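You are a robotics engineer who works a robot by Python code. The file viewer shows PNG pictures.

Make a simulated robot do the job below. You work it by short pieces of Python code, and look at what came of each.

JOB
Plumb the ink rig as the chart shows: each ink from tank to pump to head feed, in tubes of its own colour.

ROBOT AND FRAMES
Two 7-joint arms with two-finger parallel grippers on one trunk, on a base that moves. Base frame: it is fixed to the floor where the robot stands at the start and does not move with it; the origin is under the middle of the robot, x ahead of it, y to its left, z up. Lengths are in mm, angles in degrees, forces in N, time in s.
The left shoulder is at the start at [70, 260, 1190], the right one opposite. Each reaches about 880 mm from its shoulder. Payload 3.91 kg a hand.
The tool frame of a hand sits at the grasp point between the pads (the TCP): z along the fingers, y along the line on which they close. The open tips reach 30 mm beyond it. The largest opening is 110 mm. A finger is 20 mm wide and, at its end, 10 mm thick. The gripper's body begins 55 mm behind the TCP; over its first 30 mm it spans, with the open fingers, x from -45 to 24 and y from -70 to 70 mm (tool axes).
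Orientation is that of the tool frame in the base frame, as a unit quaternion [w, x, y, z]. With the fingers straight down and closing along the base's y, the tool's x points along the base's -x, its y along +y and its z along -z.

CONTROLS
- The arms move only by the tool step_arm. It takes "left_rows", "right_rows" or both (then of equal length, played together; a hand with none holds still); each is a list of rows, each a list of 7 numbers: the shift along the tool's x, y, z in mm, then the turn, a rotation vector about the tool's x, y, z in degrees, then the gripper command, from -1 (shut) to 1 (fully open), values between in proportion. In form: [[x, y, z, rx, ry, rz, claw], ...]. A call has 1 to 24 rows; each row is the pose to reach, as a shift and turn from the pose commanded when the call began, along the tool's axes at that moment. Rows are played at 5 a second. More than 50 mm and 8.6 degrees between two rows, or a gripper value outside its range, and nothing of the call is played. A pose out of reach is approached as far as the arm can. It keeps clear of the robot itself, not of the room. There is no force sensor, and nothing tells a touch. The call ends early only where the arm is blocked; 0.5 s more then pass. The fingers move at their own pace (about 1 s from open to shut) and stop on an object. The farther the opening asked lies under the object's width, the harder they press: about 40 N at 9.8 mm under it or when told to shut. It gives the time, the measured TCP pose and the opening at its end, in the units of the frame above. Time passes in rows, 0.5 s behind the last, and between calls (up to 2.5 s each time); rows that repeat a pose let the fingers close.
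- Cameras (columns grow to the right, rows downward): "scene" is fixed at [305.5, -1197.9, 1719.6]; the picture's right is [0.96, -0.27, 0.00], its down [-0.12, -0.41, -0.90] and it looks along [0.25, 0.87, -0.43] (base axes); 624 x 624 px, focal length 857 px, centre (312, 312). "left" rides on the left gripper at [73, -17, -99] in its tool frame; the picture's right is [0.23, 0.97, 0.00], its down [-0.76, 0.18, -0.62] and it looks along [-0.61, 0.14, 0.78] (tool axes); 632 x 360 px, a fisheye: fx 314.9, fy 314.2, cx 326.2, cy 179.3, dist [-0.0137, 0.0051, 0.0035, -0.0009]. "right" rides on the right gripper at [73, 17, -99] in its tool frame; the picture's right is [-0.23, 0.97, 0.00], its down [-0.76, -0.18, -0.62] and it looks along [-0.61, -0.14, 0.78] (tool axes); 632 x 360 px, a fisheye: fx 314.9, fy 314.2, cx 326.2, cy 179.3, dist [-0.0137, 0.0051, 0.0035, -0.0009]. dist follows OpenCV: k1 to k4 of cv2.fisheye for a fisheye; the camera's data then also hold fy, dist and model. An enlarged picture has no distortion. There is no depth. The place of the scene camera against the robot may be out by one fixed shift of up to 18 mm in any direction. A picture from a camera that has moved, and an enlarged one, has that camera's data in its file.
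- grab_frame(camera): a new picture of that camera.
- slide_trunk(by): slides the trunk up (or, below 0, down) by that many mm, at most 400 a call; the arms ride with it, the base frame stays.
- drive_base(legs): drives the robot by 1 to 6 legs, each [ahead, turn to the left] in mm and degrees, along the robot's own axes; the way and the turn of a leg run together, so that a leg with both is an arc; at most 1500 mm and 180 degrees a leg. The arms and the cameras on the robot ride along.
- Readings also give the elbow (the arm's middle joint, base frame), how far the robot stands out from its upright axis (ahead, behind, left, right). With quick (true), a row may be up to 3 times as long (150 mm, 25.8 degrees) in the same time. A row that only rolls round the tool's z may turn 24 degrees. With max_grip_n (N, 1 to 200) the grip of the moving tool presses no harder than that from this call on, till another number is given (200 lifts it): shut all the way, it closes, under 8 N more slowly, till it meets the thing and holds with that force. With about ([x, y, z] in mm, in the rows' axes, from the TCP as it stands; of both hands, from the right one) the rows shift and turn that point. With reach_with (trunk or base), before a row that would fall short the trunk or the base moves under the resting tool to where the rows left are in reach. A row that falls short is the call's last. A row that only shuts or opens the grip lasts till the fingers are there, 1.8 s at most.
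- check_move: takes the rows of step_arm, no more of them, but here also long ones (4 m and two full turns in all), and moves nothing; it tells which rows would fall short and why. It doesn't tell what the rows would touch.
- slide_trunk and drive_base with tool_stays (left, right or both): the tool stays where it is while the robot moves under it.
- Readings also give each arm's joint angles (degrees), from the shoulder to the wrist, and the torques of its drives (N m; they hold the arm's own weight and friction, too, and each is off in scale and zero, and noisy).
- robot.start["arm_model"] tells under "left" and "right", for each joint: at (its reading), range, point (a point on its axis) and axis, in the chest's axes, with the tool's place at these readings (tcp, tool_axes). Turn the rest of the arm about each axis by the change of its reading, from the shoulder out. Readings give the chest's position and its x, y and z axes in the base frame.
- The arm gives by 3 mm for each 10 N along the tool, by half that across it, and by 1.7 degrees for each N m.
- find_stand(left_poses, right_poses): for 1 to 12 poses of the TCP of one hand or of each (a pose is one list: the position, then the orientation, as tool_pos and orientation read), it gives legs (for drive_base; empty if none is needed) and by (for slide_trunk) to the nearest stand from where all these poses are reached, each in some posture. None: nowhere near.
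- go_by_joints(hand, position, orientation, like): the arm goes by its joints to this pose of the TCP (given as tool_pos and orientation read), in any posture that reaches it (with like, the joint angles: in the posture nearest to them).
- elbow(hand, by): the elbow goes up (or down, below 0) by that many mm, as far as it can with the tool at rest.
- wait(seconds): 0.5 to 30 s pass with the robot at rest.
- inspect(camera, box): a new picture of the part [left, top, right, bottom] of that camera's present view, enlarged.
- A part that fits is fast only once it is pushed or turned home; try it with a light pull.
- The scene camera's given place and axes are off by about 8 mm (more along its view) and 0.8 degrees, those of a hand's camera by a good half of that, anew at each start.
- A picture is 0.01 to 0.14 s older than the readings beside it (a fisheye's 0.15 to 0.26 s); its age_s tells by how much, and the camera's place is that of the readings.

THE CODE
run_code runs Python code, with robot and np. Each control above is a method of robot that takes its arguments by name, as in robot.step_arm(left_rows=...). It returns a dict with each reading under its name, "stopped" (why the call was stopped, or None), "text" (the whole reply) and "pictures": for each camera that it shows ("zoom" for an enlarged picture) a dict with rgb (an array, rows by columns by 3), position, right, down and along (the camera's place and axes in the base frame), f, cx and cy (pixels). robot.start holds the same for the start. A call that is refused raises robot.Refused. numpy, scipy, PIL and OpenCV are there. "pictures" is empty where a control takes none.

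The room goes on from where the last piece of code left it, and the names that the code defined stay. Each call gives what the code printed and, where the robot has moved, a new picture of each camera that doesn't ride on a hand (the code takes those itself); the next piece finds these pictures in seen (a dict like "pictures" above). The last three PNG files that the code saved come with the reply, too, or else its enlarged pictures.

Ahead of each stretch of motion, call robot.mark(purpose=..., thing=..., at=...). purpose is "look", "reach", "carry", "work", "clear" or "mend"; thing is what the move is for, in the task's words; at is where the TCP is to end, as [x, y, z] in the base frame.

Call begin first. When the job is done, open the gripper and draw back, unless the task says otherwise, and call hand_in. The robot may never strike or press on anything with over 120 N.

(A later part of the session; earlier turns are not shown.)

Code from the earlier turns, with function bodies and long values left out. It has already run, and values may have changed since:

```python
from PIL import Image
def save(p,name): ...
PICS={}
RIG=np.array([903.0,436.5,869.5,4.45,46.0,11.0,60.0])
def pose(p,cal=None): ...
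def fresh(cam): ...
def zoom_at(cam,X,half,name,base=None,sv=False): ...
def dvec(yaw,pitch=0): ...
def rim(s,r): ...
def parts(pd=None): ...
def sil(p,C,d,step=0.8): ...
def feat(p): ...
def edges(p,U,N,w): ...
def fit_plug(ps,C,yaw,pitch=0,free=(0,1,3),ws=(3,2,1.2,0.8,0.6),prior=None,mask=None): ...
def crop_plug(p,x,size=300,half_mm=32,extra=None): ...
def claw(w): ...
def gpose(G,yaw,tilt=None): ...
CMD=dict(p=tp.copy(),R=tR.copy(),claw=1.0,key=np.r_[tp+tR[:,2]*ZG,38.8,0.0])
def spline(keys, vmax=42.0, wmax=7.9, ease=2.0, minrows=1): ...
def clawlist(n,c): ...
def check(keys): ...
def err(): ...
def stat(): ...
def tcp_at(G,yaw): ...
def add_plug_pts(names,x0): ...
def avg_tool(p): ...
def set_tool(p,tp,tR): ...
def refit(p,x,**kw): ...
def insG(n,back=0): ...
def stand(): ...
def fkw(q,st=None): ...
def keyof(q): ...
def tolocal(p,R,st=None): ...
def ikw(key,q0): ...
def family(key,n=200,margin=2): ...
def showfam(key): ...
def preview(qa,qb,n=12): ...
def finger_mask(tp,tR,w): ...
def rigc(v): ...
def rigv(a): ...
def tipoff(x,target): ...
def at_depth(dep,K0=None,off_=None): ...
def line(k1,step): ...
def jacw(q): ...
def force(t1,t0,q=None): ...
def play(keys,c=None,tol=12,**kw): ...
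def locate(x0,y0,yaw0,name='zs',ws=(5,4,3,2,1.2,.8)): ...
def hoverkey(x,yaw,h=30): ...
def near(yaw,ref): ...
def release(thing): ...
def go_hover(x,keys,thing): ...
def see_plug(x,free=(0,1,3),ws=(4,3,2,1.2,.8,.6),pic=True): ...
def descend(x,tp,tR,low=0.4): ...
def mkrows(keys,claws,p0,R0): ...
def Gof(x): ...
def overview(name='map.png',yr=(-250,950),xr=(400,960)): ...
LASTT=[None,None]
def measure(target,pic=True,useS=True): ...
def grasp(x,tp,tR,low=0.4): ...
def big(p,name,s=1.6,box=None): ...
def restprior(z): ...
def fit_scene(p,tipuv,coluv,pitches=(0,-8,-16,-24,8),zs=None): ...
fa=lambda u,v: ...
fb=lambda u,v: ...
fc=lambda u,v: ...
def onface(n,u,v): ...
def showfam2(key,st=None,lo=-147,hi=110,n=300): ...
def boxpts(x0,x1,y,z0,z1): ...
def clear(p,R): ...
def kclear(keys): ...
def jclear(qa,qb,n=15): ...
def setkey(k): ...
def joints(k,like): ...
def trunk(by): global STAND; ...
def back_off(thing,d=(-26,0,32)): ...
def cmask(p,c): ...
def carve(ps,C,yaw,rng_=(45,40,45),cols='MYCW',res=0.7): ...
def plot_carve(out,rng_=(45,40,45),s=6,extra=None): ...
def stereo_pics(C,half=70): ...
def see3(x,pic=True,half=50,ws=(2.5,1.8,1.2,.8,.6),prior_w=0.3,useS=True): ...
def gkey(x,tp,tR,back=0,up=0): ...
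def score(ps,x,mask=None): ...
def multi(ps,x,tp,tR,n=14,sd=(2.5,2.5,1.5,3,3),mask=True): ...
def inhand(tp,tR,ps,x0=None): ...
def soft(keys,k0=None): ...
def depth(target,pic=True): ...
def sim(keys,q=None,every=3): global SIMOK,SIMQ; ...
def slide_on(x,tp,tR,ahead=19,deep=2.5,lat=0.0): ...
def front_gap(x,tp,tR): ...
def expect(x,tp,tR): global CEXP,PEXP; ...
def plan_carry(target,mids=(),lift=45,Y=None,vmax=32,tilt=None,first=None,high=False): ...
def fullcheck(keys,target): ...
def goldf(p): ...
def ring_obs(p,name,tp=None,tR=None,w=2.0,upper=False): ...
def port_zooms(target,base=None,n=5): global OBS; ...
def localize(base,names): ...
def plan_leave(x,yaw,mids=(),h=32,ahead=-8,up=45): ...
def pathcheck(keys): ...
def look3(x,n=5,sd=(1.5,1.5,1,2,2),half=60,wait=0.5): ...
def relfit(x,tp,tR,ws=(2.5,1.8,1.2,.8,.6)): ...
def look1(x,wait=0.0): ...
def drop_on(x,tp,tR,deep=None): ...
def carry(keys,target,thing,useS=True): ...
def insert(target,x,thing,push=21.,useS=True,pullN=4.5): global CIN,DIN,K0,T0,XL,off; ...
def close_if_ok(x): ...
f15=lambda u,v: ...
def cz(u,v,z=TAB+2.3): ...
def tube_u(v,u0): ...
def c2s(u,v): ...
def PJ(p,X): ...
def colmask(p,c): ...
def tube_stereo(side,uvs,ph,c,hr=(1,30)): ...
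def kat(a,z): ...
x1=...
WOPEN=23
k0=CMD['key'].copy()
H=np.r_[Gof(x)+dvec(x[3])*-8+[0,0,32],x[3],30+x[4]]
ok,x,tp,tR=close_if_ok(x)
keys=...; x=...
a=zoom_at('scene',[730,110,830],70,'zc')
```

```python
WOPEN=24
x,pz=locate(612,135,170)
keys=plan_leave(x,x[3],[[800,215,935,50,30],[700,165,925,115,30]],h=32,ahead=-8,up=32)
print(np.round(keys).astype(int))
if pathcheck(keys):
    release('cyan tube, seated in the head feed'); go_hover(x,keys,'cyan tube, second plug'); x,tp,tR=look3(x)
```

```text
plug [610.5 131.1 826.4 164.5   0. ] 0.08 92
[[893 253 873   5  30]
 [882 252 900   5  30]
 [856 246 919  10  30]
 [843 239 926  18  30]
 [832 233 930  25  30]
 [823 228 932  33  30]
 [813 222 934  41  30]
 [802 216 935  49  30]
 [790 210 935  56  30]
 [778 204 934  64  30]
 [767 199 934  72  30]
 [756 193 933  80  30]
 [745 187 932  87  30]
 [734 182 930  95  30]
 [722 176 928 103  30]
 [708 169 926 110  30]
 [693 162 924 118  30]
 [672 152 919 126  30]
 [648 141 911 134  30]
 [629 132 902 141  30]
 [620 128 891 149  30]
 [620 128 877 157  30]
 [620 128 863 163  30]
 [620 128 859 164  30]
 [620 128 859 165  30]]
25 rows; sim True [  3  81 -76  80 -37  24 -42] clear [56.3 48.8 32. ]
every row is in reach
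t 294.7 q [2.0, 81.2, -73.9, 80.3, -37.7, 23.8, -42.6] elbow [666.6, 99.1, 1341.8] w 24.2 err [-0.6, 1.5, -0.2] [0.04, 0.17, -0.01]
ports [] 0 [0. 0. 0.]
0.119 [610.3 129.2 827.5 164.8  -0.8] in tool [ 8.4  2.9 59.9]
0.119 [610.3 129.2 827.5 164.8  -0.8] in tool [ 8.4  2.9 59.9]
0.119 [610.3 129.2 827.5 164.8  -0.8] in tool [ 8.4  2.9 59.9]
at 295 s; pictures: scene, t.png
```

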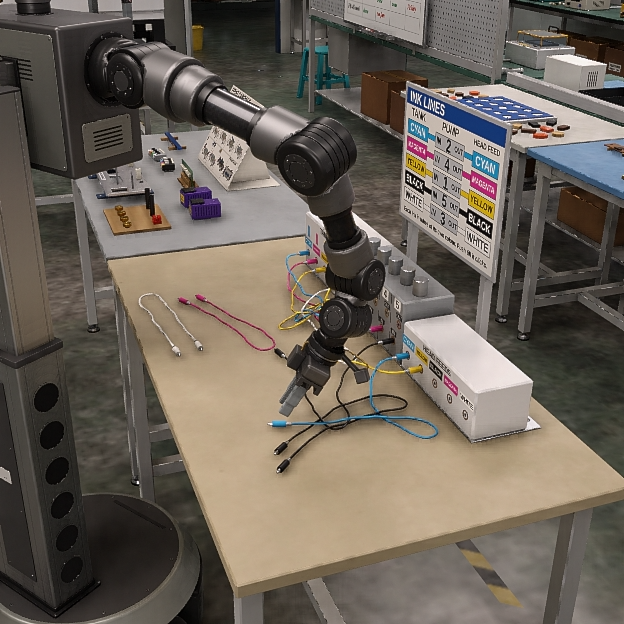

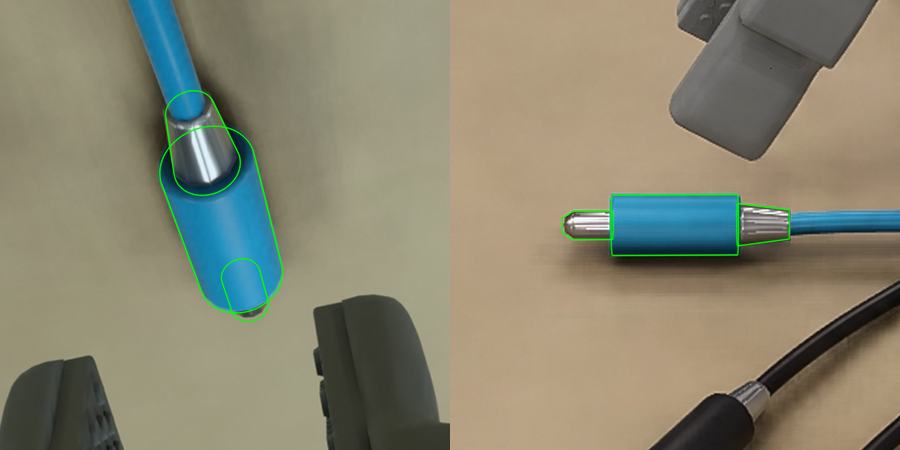

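```python
x,s_=relfit(x,tp,tR); drop_on(x,tp,tR)
ok,x,tp,tR=close_if_ok(x); print(ok)
if ok:
    keys=plan_carry('O2',[[655,255,925,112,30],[735,405,955,52,30]],lift=52,high=True); print(np.round(keys).astype(int))
    if fullcheck(keys,'O2'):
        x=carry(keys,'O2','cyan tube to pump 2 OUT'); overview()
```

```text
rel [610.8 129.1 827.5 165.   -0.8] 0.062 in tool [ 8.9  2.9 59.6]
t 296.2 q [5.4, 77.5, -80.3, 76.2, -34.0, 23.4, -42.5] elbow [668.6, 109.3, 1314.7] w 24.2 err [0.1, 1.0, 0.2] [-0.02, 0.12, -0.22]
ports [] 0 [0. 0. 0.]
rel [612.1 129.  827.5 164.7  -0.8] 0.11 in tool [-1.9  0.1 27.9]
gap 4.4 (by earlier fit 5.7) lateral 0.1 height -1.5
CEXP [-2.4  0.2 28.2] PEXP 0.0
width 10.9
True
[[614 128 834 165  29]
 [615 131 858 163  29]
 [619 142 886 157  29]
 [624 161 898 150  29]
 [630 180 906 142  30]
 [636 200 912 134  30]
 [642 220 917 126  30]
 [649 239 921 118  30]
 [657 259 926 110  30]
 [665 279 931 103  30]
 [674 300 936  95  30]
 [684 321 941  87  30]
 [695 341 945  79  30]
 [706 361 949  71  30]
 [718 380 952  63  30]
 [730 398 954  56  30]
 [741 413 956  48  30]
 [752 428 957  40  30]
 [762 441 959  32  30]
 [774 454 960  24  30]
 [790 466 960  16  30]
 [816 475 957   9  30]
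 [842 479 939   5  30]
 [852 480 918   5  30]
 [854 480 911   5  30]
 [854 480 910   5  30]]
26 rows; sim True end [ 33  59 -66 104 -46 -58 141] [ 35  58 -66  98 -44 -53 136] clear [29. 76. 59.]
every row is in reach
t 304.3 q [33.2, 59.0, -66.1, 104.8, -47.4, -58.1, 141.8] elbow [724.2, 222.3, 1250.8] w 10.9 err [-0.2, -0.2, -0.7] [0.0, -0.05, -0.14]
ports ['I1', 'I2', 'I3', 'O1', 'O2', 'O3'] max 0.3 corr [-0.29  1.48 -0.44 -0.04  0.04  0.08] tool-cmd [-0.89  1.6  -0.55]
hand C in tool [-2.02  0.02 28.46] yaw 0.06 pitch -0.25 tip-port [-14.98   1.2   -1.42] 0.06 21
both C in tool [-0.63 -0.21 26.96] yaw 0.03 pitch -0.68 tip-port [-16.94   0.96  -0.99] 0.13 42
at 305 s; pictures: scene, t.png, map.png
```

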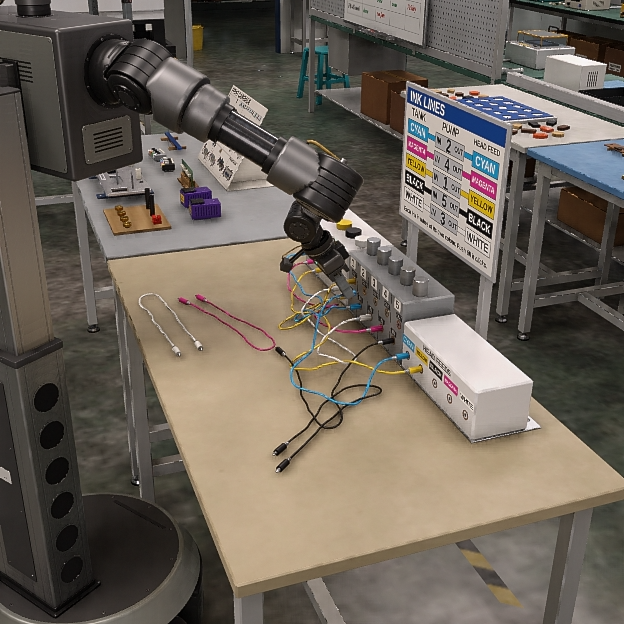

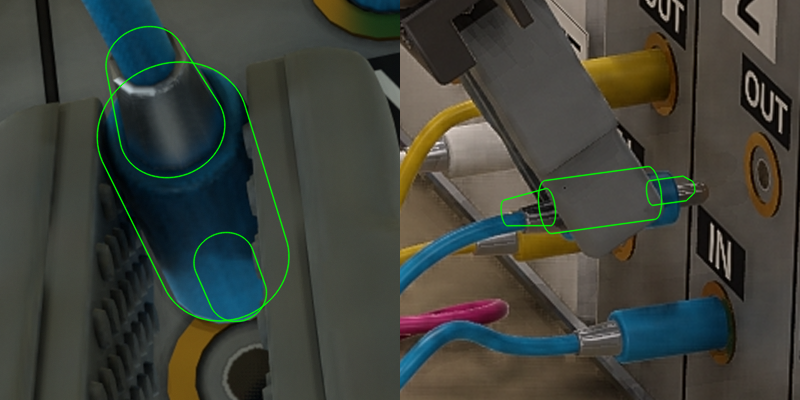

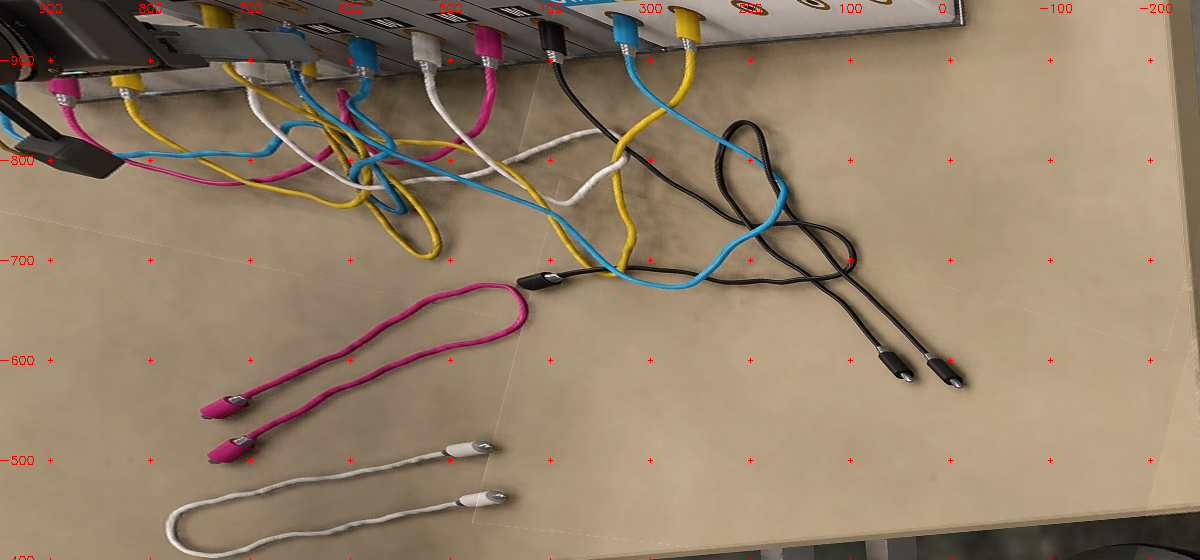

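```python
xh,tp,tR,_=measure('O2',useS=False); p,zs=PICS['hand'],PICS['side']
o,_R=pose(p); ray=xh[:3]-o; ray/=np.linalg.norm(ray)
ims=[]
for s in (0,1.5,3):
    xx=xh.copy(); xx[:3]+=ray*s; ims.append(crop_plug(zs,xx,450,32)); print(s,tipoff(xx,'O2'),(xx[:3]-tp)@tR)
Image.fromarray(np.hstack(ims)).save('t.png')
```

```text
ports ['I1', 'I2', 'I3', 'O1', 'O2', 'O3'] max 0.3 corr [-0.29  1.48 -0.44 -0.04  0.04  0.09] tool-cmd [-0.9   1.59 -0.55]
hand C in tool [-2.02  0.01 28.46] yaw 0.06 pitch -0.25 tip-port [-14.99   1.19  -1.42] 0.06 21
both C in tool [-2.02  0.01 28.46] yaw 0.06 pitch -0.25 tip-port [-14.99   1.19  -1.42] 0.06 21
0 [-15.    1.2  -1.4] [-2.   0.  28.5]
1.5 [-13.7   1.   -2.1] [-2.8 -0.1 29.7]
3 [-12.4   0.9  -2.8] [-3.6 -0.3 31. ]
at 305 s; pictures: t.png
```

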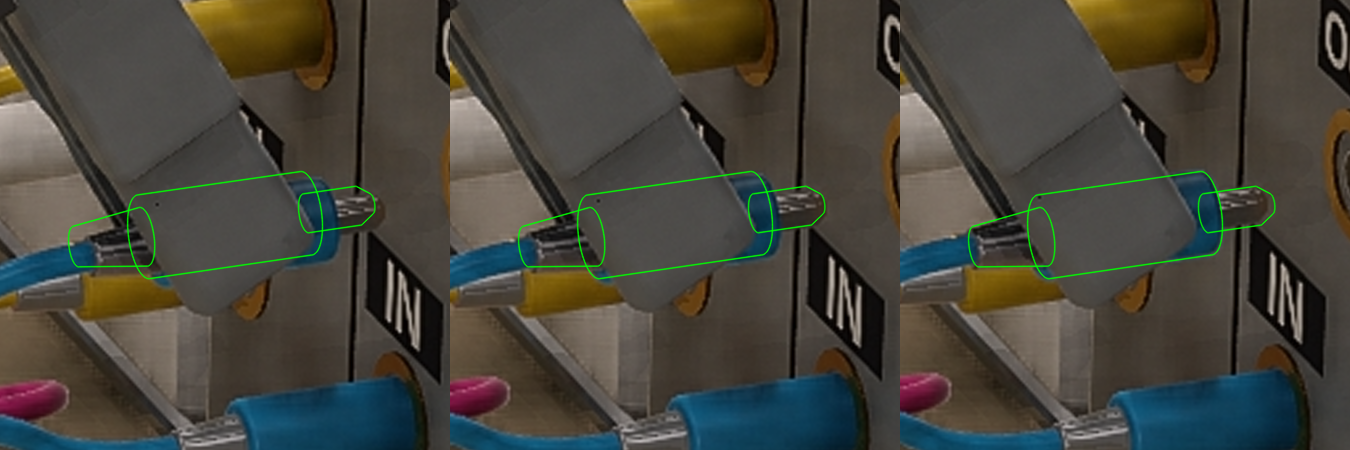

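```python
x=xh.copy(); x[:3]+=ray*2.5; LASTT[:]=[tp,tR]; print(tipoff(x,'O2'))
print(insert('O2',x,'cyan tube into pump 2 OUT',pullN=5.))
a=zoom_at('scene',[720,200,830],80,'zc'); big(a,'c.png',1.8)
```

```text
[-12.8   0.9  -2.6]
at mouth [-2.69, 0.68, 1.12] pitch -0.3 6 0.3
at mouth [-1.78, 0.33, -0.13] pitch -0.3 5 0.3
tip-port [10.07  0.04 -0.33] pitch -1.35 | F [16.8   0.9  -0.25] ports 3 0.3
tip-port [10.11  0.11 -0.25] pitch -0.57 | F [0.54 0.71 1.55] ports 3 0.3
True
at 310 s; pictures: scene, t.png, c.png
```

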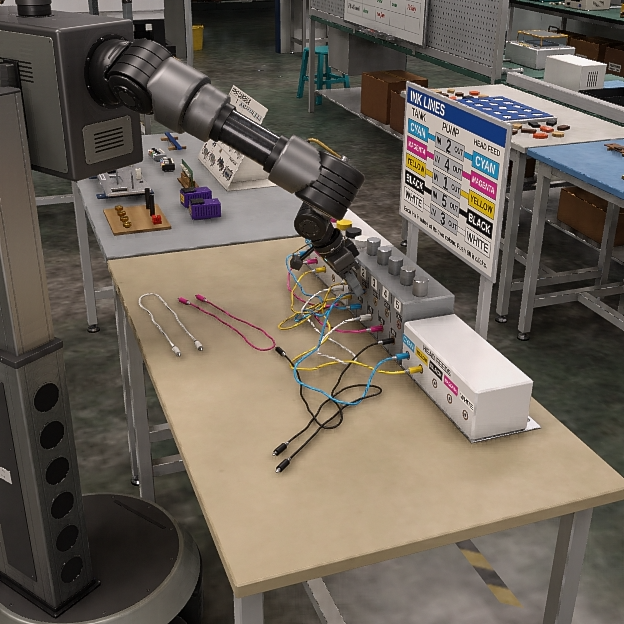

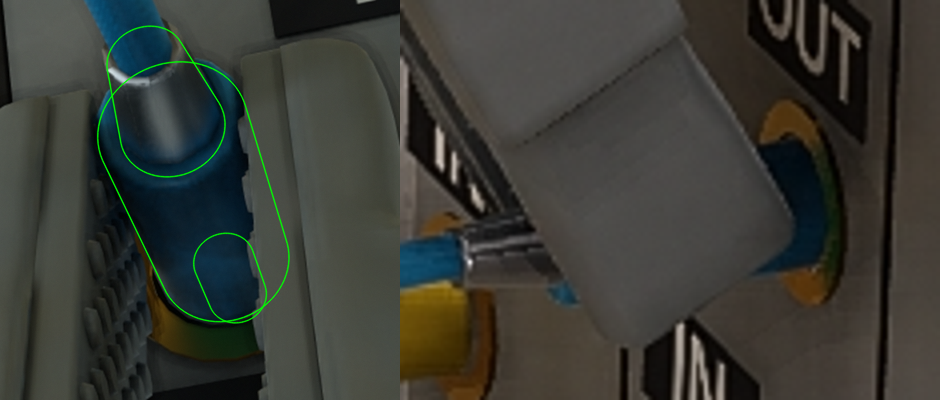

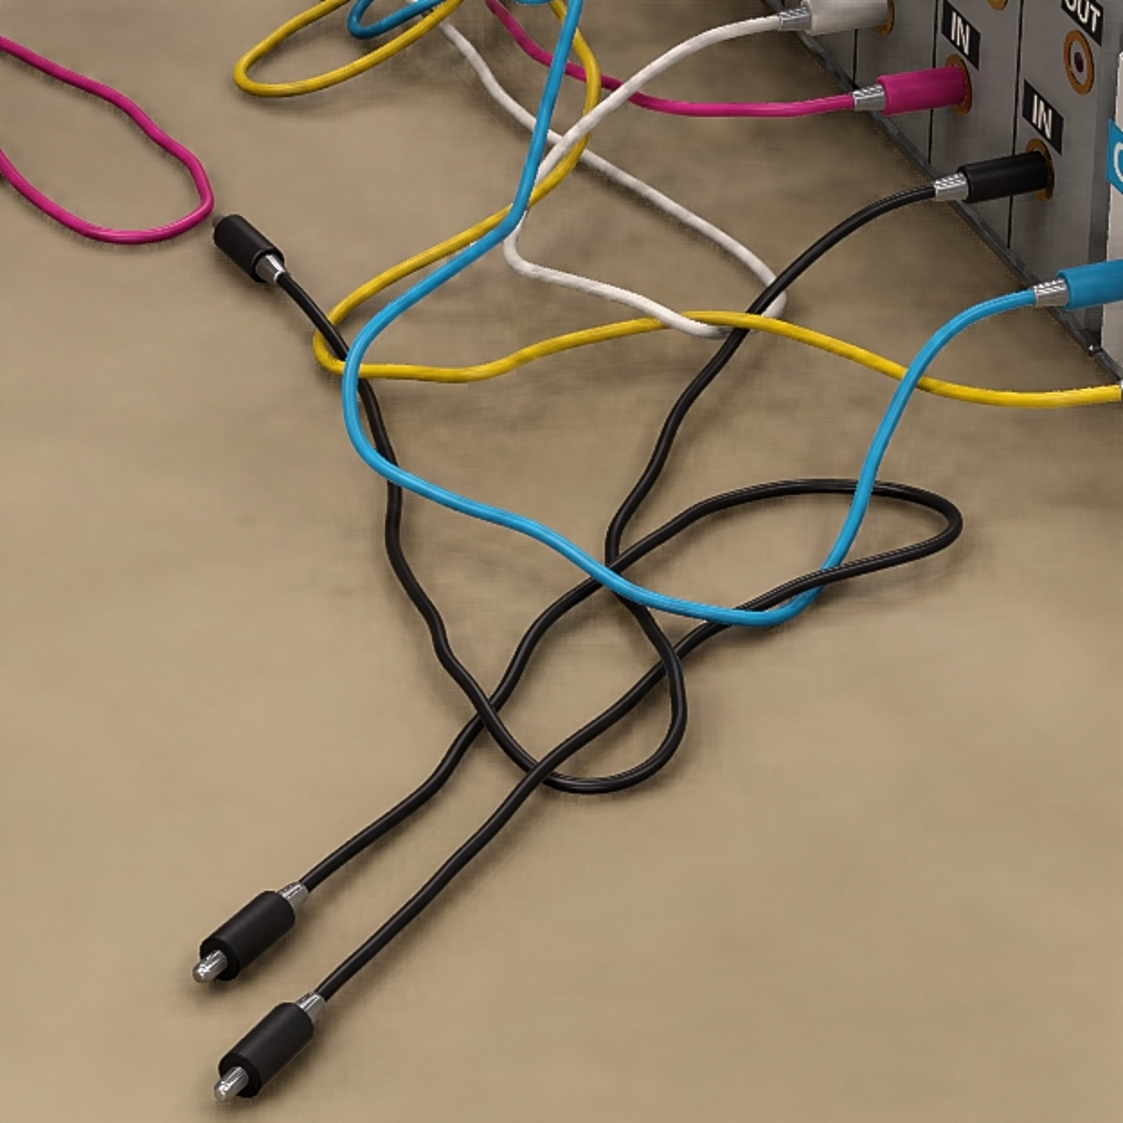

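```python
WOPEN=22
x,pz=locate(588,2,-128); xk1,_=locate(596,55,-128)
x[3]%=360; xk1[3]%=360
keys=plan_leave(x,x[3],[[780,400,975,55,30],[690,220,950,135,30]],h=32,ahead=-8,up=36)
print(np.round(keys).astype(int))
Image.fromarray(np.hstack([crop_plug(pz,x,450,45),crop_plug(pz,xk1,450,45)])).save('t.png')
print(pathcheck(keys))
```

```text
plug [ 587.4    2.6  826.4 -135.2    0. ] 0.07 94
plug [ 593.9   51.1  826.4 -138.     0. ] 0.07 94
[[872 480 921   5  30]
 [861 479 948   5  30]
 [835 469 964  10  30]
 [822 458 968  18  30]
 [813 447 971  25  30]
 [804 435 973  33  30]
 [796 424 974  41  30]
 [788 412 975  48  30]
 [779 398 975  56  30]
 [769 384 975  64  30]
 [760 368 973  71  30]
 [751 352 972  79  30]
 [743 336 970  87  30]
 [735 318 967  94  30]
 [726 300 964 102  30]
 [718 282 961 110  30]
 [710 264 958 117  30]
 [702 245 954 125  30]
 [693 226 951 133  30]
 [683 205 948 140  30]
 [672 181 944 148  30]
 [659 153 940 156  30]
 [646 125 936 163  30]
 [633  96 931 171  30]
 [621  69 926 179  30]
 [611  46 919 186  30]
 [602  27 912 194  30]
 [597  14 904 202  30]
 [594  10 895 209  30]
 [594  10 880 217  30]
 [594  10 864 223  30]
 [594  10 859 225  30]
 [594  10 859 225  30]]
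33 rows; sim True [ -3  82 -77  86 -40  -7 -94] clear [57.4 48.8 32. ]
every row is in reach
True
at 310 s; pictures: scene, t.png
```

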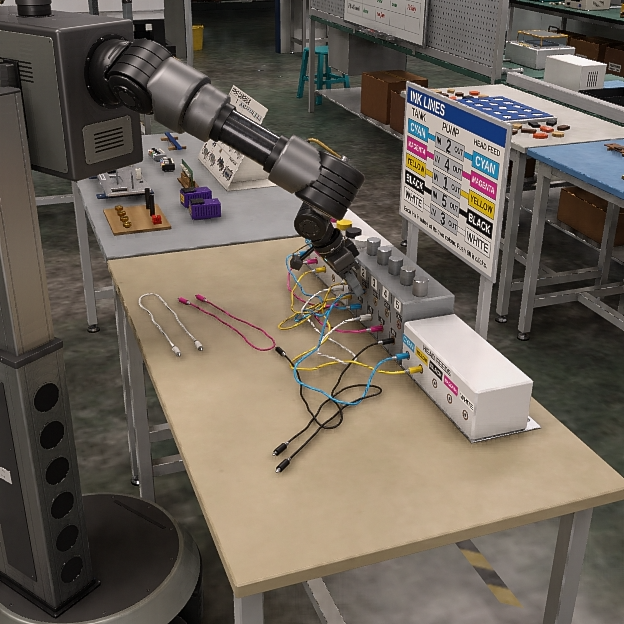

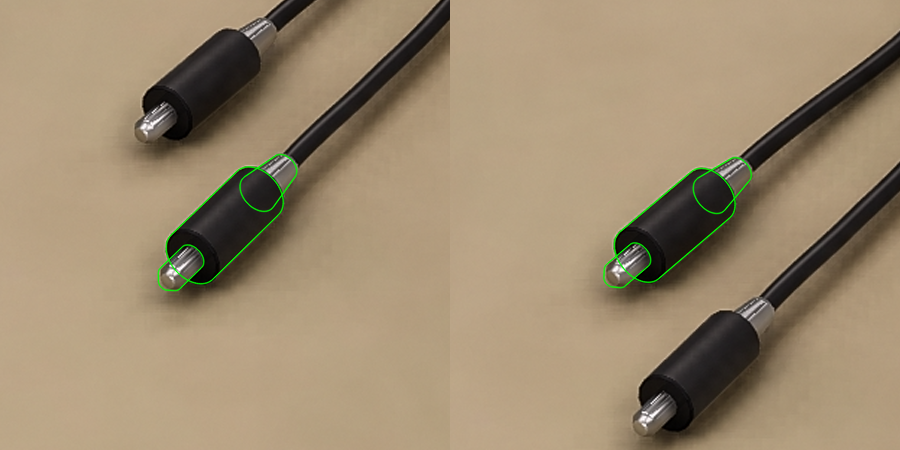

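```python
release('cyan tube, seated in pump 2 OUT'); go_hover(x,keys,'second black tube, first plug'); x,tp,tR=look3(x)
```

```text
t 318.5 q [-4.7, 82.2, -74.6, 86.0, -40.3, -7.0, -94.5] elbow [659.7, 91.8, 1345.6] w 21.9 err [-0.2, -0.9, 1.9] [0.14, -0.09, 0.11]
ports [] 0 [0. 0. 0.]
0.096 [587.    1.4 827.2 224.6  -0.5] in tool [ 6.4  0.3 62.8]
0.096 [587.    1.4 827.2 224.6  -0.5] in tool [ 6.4  0.3 62.8]
0.096 [587.    1.4 827.2 224.6  -0.5] in tool [ 6.4  0.3 62.8]
at 319 s; pictures: scene, t.png
```

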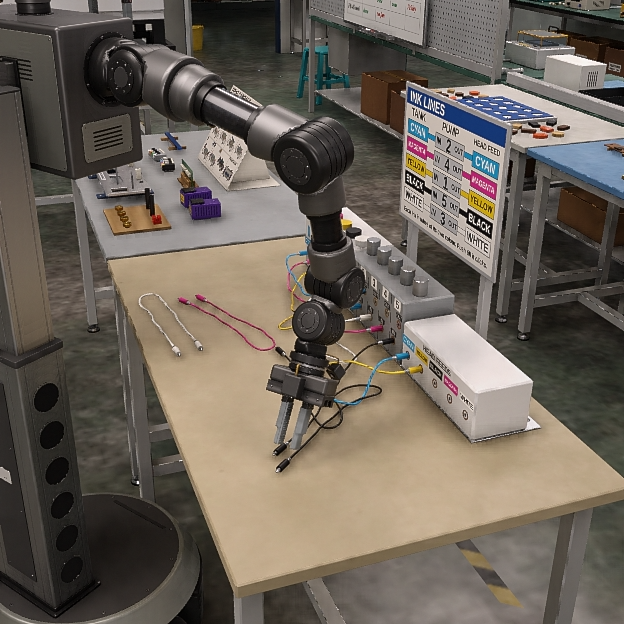

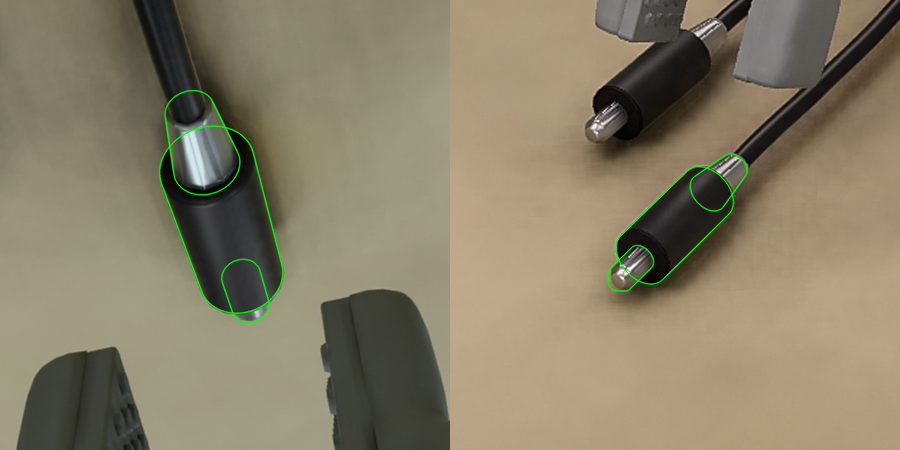

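```python
x,s_=relfit(x,tp,tR); drop_on(x,tp,tR)
ok,x,tp,tR=close_if_ok(x); print(ok)
if ok:
    keys=plan_carry('HK',[[640,85,920,170,30],[705,135,932,108,30],[775,142,926,50,30]],lift=48,high=True); print(np.round(keys).astype(int))
    if fullcheck(keys,'HK'):
        x=carry(keys,'HK','second black tube to the black head feed'); overview()
```

```text
rel [586.9   1.4 827.2 224.7  -0.5] 0.099 in tool [ 6.3  0.2 62.9]
t 320.2 q [-2.2, 77.2, -79.4, 79.0, -37.6, -5.4, -96.1] elbow [658.1, 95.7, 1313.9] w 21.8 err [-0.3, 1.0, 0.4] [0.02, 0.21, -0.01]
ports [] 0 [0. 0. 0.]
rel [588.2   2.5 827.2 224.4  -0.5] 0.124 in tool [-1.7  1.5 27.7]
gap 4.1 (by earlier fit 5.9) lateral 1.5 height -1.6
CEXP [-2.5  1.4 28.1] PEXP -0.0
width 10.3
True
[[589   4 833 224  29]
 [591   7 856 222  29]
 [597  17 882 216  30]
 [604  29 894 209  30]
 [611  42 902 201  30]
 [618  54 909 193  30]
 [625  65 913 186  30]
 [632  76 917 178  30]
 [640  85 920 170  30]
 [647  93 922 163  30]
 [655 101 925 155  30]
 [663 109 927 147  30]
 [671 116 928 139  30]
 [679 123 930 132  30]
 [687 128 931 124  30]
 [696 132 932 116  30]
 [704 135 932 109  30]
 [713 136 932 101  30]
 [722 138 931  93  30]
 [731 139 931  86  30]
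 [740 140 930  78  30]
 [749 141 929  70  30]
 [759 142 928  62  30]
 [769 142 927  55  30]
 [779 142 926  47  30]
 [788 140 924  39  30]
 [797 137 923  32  30]
 [808 133 920  24  30]
 [822 130 917  16  30]
 [847 130 908   9  30]
 [873 132 892   5  30]
 [883 132 871   5  30]
 [884 133 864   5  30]
 [884 133 863   5  30]]
34 rows; sim True end [  9  82 -84  78  11 -13 120] [ 13  80 -81  72   5  -8 119] clear [29.  53.6 36.8]
every row is in reach
t 329.3 q [6.9, 81.7, -81.0, 78.7, 9.9, -12.9, 119.2] elbow [673.9, 100.5, 1343.3] w 10.2 err [1.2, 0.1, -0.7] [-0.06, 0.06, 0.08]
ports ['HC', 'HM', 'HW', 'HY', 'O5'] max 0.2 corr [-0.87  2.08  0.43 -0.07  0.    0.03] tool-cmd [0.05 2.48 0.08]
hand C in tool [-2.02 -0.22 28.42] yaw 0.16 pitch -0.49 tip-port [-14.01   1.8   -0.96] 0.05 18
both C in tool [-3.4  -0.24 30.39] yaw 0.16 pitch 0.72 tip-port [-11.83   1.79  -1.51] 0.06 44
at 329 s; pictures: scene, t.png, map.png
```

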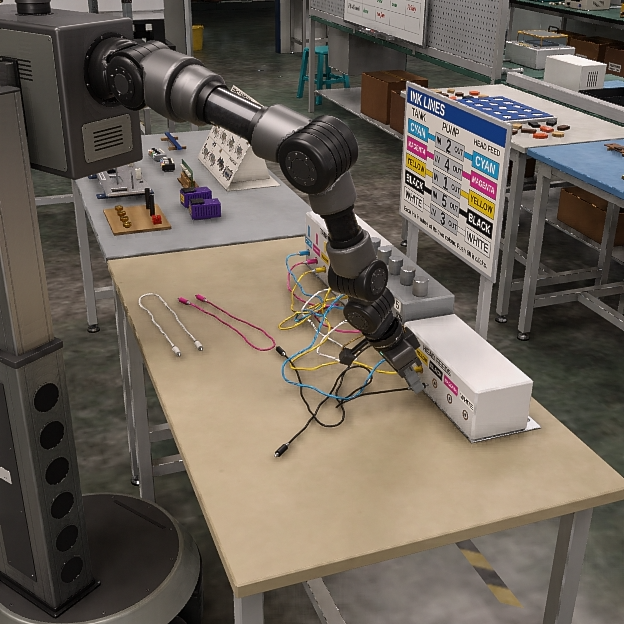

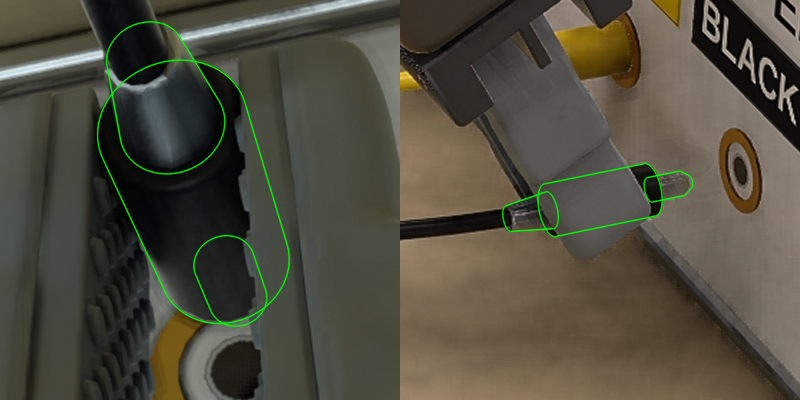

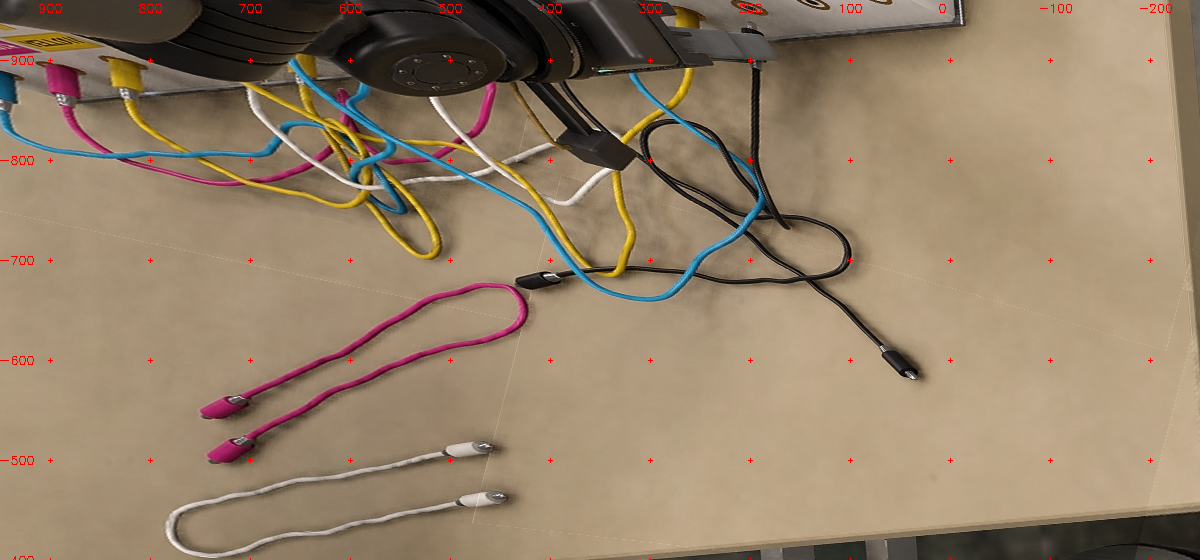

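```python
print(insert('HK',x,'second black tube into the black head feed',pullN=6.5))
a=zoom_at('scene',[720,220,830],75,'zc'); big(a,'c.png',1.8)
```

```text
at mouth [-3.66, 0.49, 1.18] pitch 0.7 5 0.2
tip-port [10.16 -0.11 -0.08] pitch -0.25 | F [16.46  0.46 -3.16] ports 3 0.2
tip-port [10.09 -0.07  0.13] pitch 0.86 | F [-1.91  1.88  1.22] ports 3 0.2
True
at 333 s; pictures: scene, t.png, c.png
```

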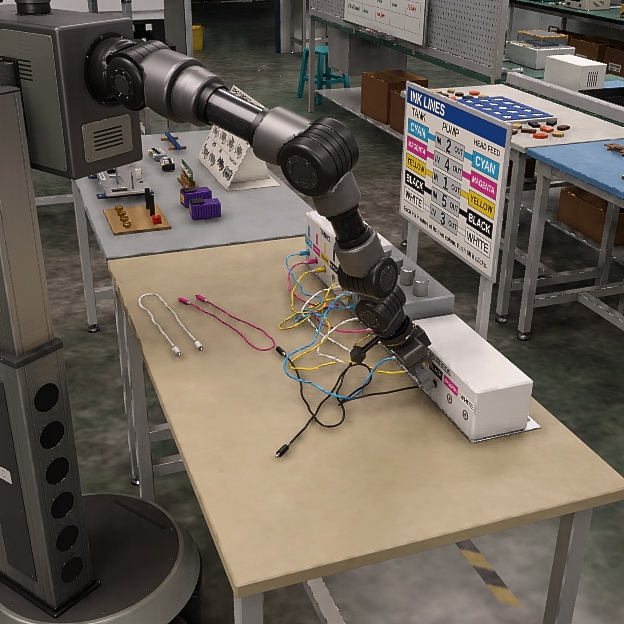

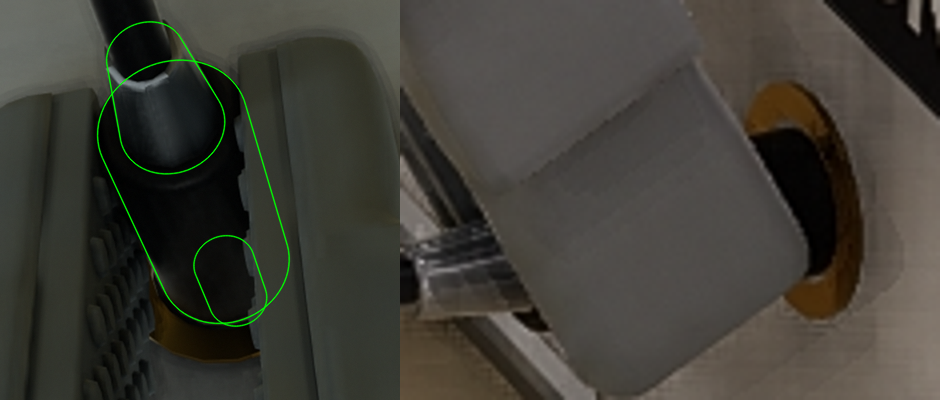

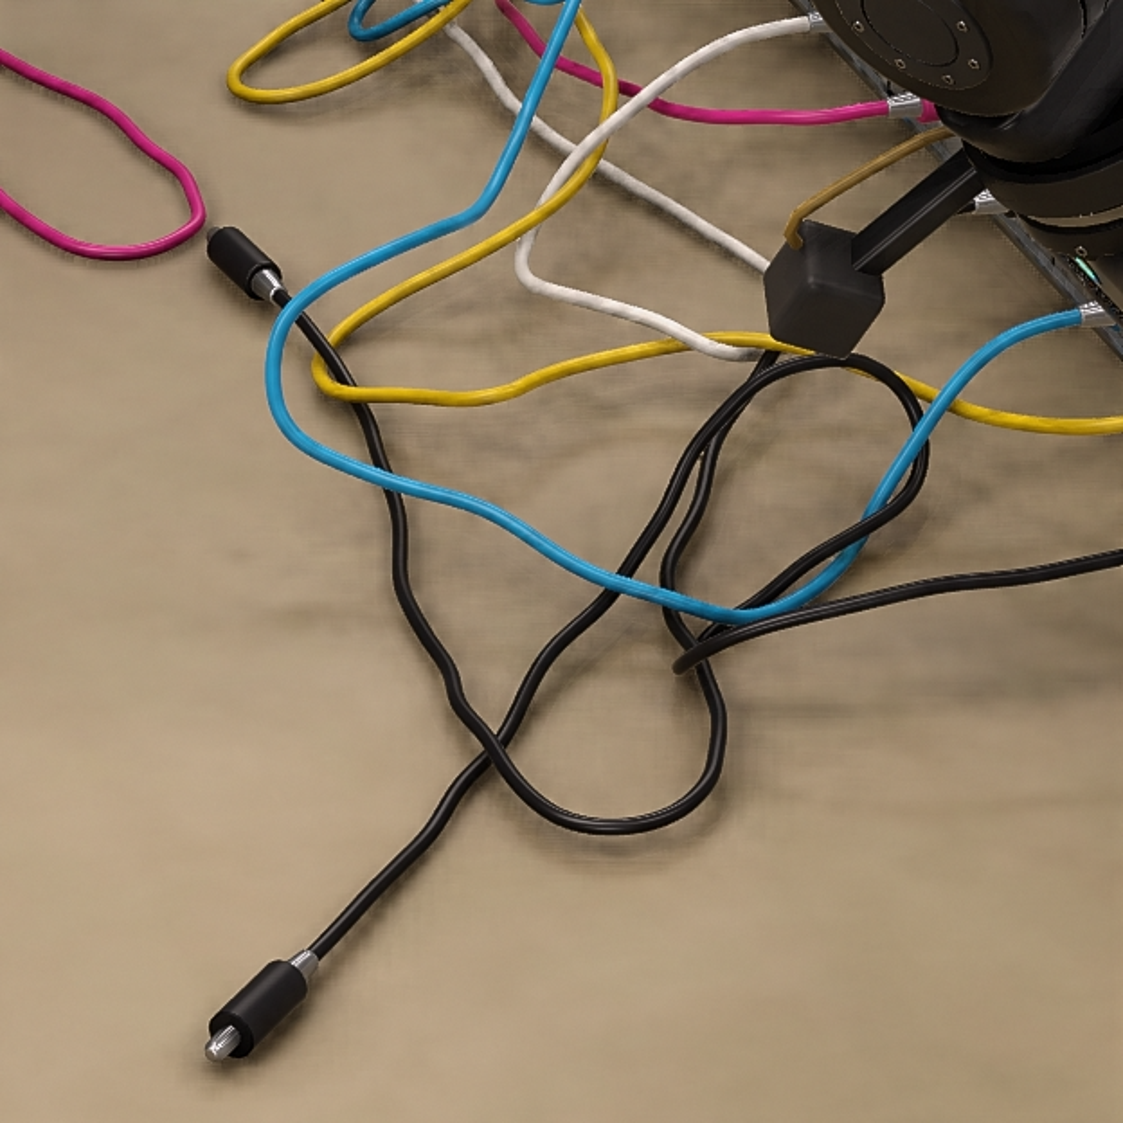

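```python
WOPEN=22
x,pz=locate(678,412,100)
keys=plan_leave(x,x[3],[[790,225,940,45,30]],h=36,ahead=0,up=55)
print(np.round(keys).astype(int))
Image.fromarray(crop_plug(pz,x,450,45)).save('t.png')
if pathcheck(keys):
    release('second black tube, seated in the head feed'); go_hover(x,keys,'black tube, tank plug'); x,tp,tR=look3(x); big(fresh('right'),'hand.png',2); save(PICS['side'],'side.png')
```

```text
plug [678.6 408.1 826.4 103.2   0. ] 0.05 95
[[902 132 873   5  30]
 [891 131 899   5  30]
 [864 139 920   9  30]
 [845 156 929  17  30]
 [831 173 934  24  30]
 [817 190 937  32  30]
 [803 209 939  39  30]
 [786 230 940  47  30]
 [766 259 939  54  30]
 [745 292 938  61  30]
 [724 326 936  68  30]
 [705 360 932  75  30]
 [689 388 927  83  30]
 [680 404 921  90  30]
 [679 406 901  98  30]
 [679 406 872 102  30]
 [679 406 863 103  30]
 [679 406 863 103  30]]
18 rows; sim True [ 13  75 -74 104 -15  -2  32] clear [61.3 52.8 36. ]
every row is in reach
t 337.8 q [17.5, 75.4, -79.7, 104.5, -13.1, -1.7, 33.2] elbow [686.6, 127.8, 1308.6] w 22.4 err [0.7, -1.0, -0.2] [0.05, 0.02, -0.05]
ports ['I1', 'I2', 'I3', 'O1', 'O2', 'O3', 'TK', 'TW'] 0.2 [-0.3  0.6  1. ]
0.096 [678.3 406.3 827.3 102.3  -1.1] in tool [17.2  0.2 60.2]
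0.096 [678.3 406.3 827.3 102.3  -1.1] in tool [17.2  0.2 60.2]
0.096 [678.3 406.3 827.3 102.3  -1.1] in tool [17.2  0.2 60.2]
at 338 s; pictures: scene, t.png, hand.png, side.png
```

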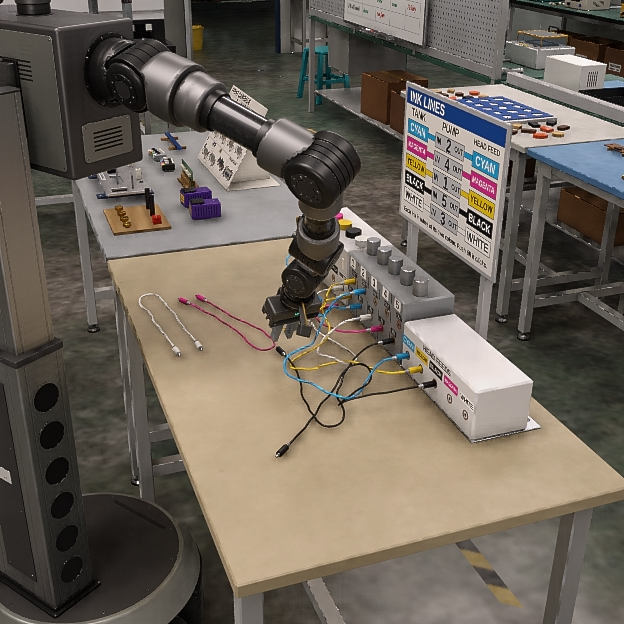

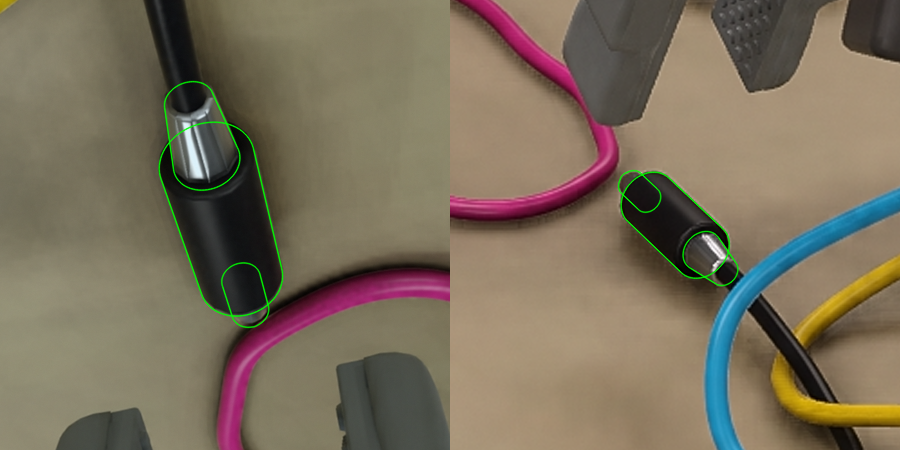

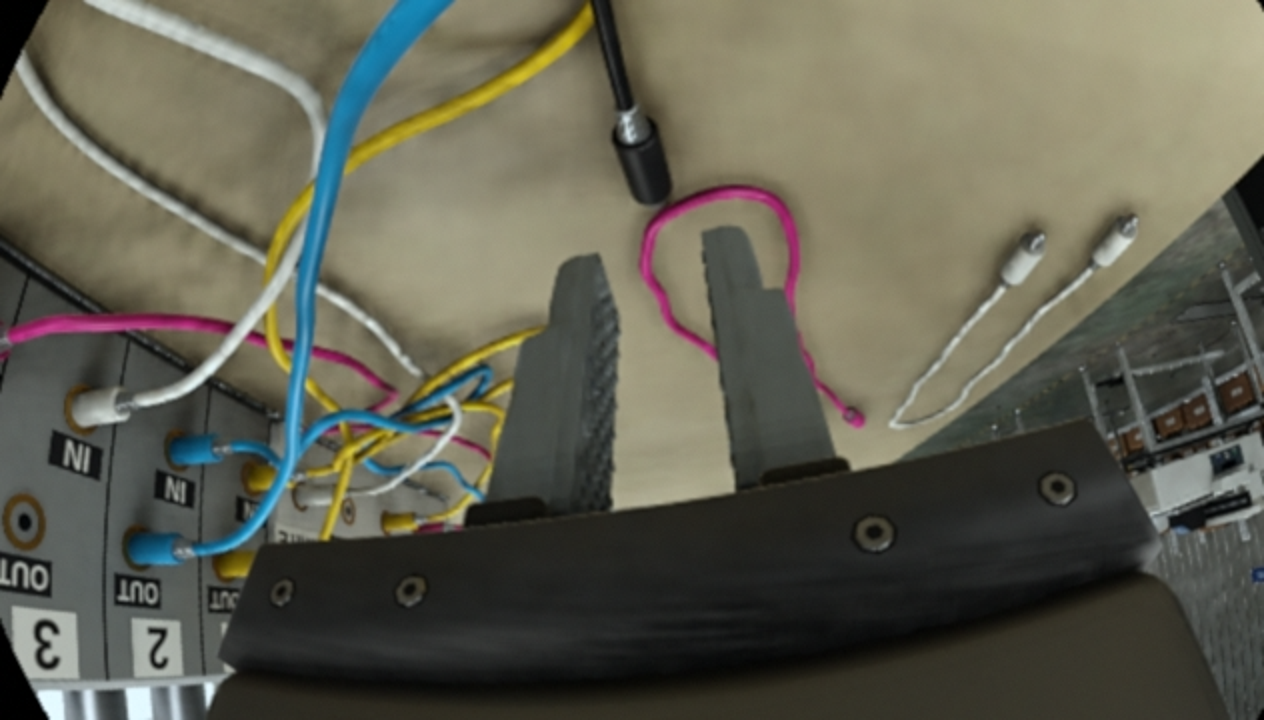

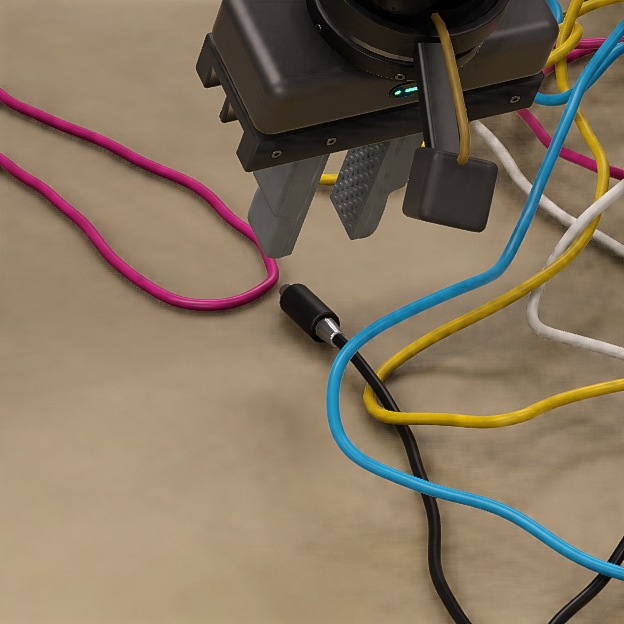

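```python
x,s_=relfit(x,tp,tR); drop_on(x,tp,tR)
ok,x,tp,tR=close_if_ok(x); print(ok)
if ok:
    keys=plan_carry('TK',[[690,490,895,88,30],[725,580,915,55,30]],lift=36,high=True,vmax=24); print(np.round(keys).astype(int))
    if fullcheck(keys,'TK'):
        k0=CMD['key'].copy(); ka=np.array(soft(spline([k0,k0+[-1,10,34,-2,0],[690,490,895,86,30],[725,575,915,55,30]],vmax=24)))
        robot.mark(purpose='carry',thing='black tube to the black tank',at=tcp_at(insG('TK'),RIG[3])); play(ka); stat()
        a=zoom_at('scene',[760,330,840],80,'zc'); big(a,'c.png',1.8)
```

```text
rel [678.4 405.9 827.3 102.4  -1.1] 0.093 in tool [17.6  0.2 60. ]
t 339.5 q [16.3, 70.9, -80.1, 98.3, -12.2, -1.3, 32.1] elbow [683.1, 138.0, 1281.8] w 22.4 err [1.1, -0.8, -0.1] [0.06, 0.29, 0.16]
ports ['I3', 'O2', 'O3'] 0.3 [-0.4  0.8  0.7]
rel [678.3 406.1 827.3 101.6  -1.1] 0.199 in tool [-1.7  0.7 29.2]
gap 4.9 (by earlier fit 4.7) lateral 0.7 height -0.2
CEXP [-1.6  0.7 29.2] PEXP -0.1
width 10.8
True
[[679 405 832 102  29]
 [680 409 849 100  29]
 [681 420 868  96  29]
 [683 440 879  94  29]
 [686 462 887  92  30]
 [689 484 893  89  30]
 [694 506 900  84  30]
 [701 527 906  77  30]
 [709 547 911  70  30]
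 [717 564 914  62  30]
 [726 581 915  55  30]
 [734 597 915  47  30]
 [743 613 915  39  30]
 [751 628 915  32  30]
 [762 641 915  24  30]
 [775 654 915  17  30]
 [795 663 913  10  30]
 [815 667 903   7  30]
 [831 670 887   5  30]
 [837 670 870   5  30]
 [837 670 865   5  30]
 [838 670 865   5  30]]
22 rows; sim True end [ 39  30 -65  80 -48 -66 136] [ 43  30 -67  73 -44 -60 131] clear [28.8 54.9 38.1]
every row is in reach
t 343.7 q [27.6, 58.6, -71.1, 118.2, -24.9, -49.7, 87.4] elbow [710.0, 214.0, 1234.5] w 10.8 err [-0.6, -0.6, 0.4] [0.17, 0.14, 0.31]
at 344 s; pictures: scene, t.png, c.png
```

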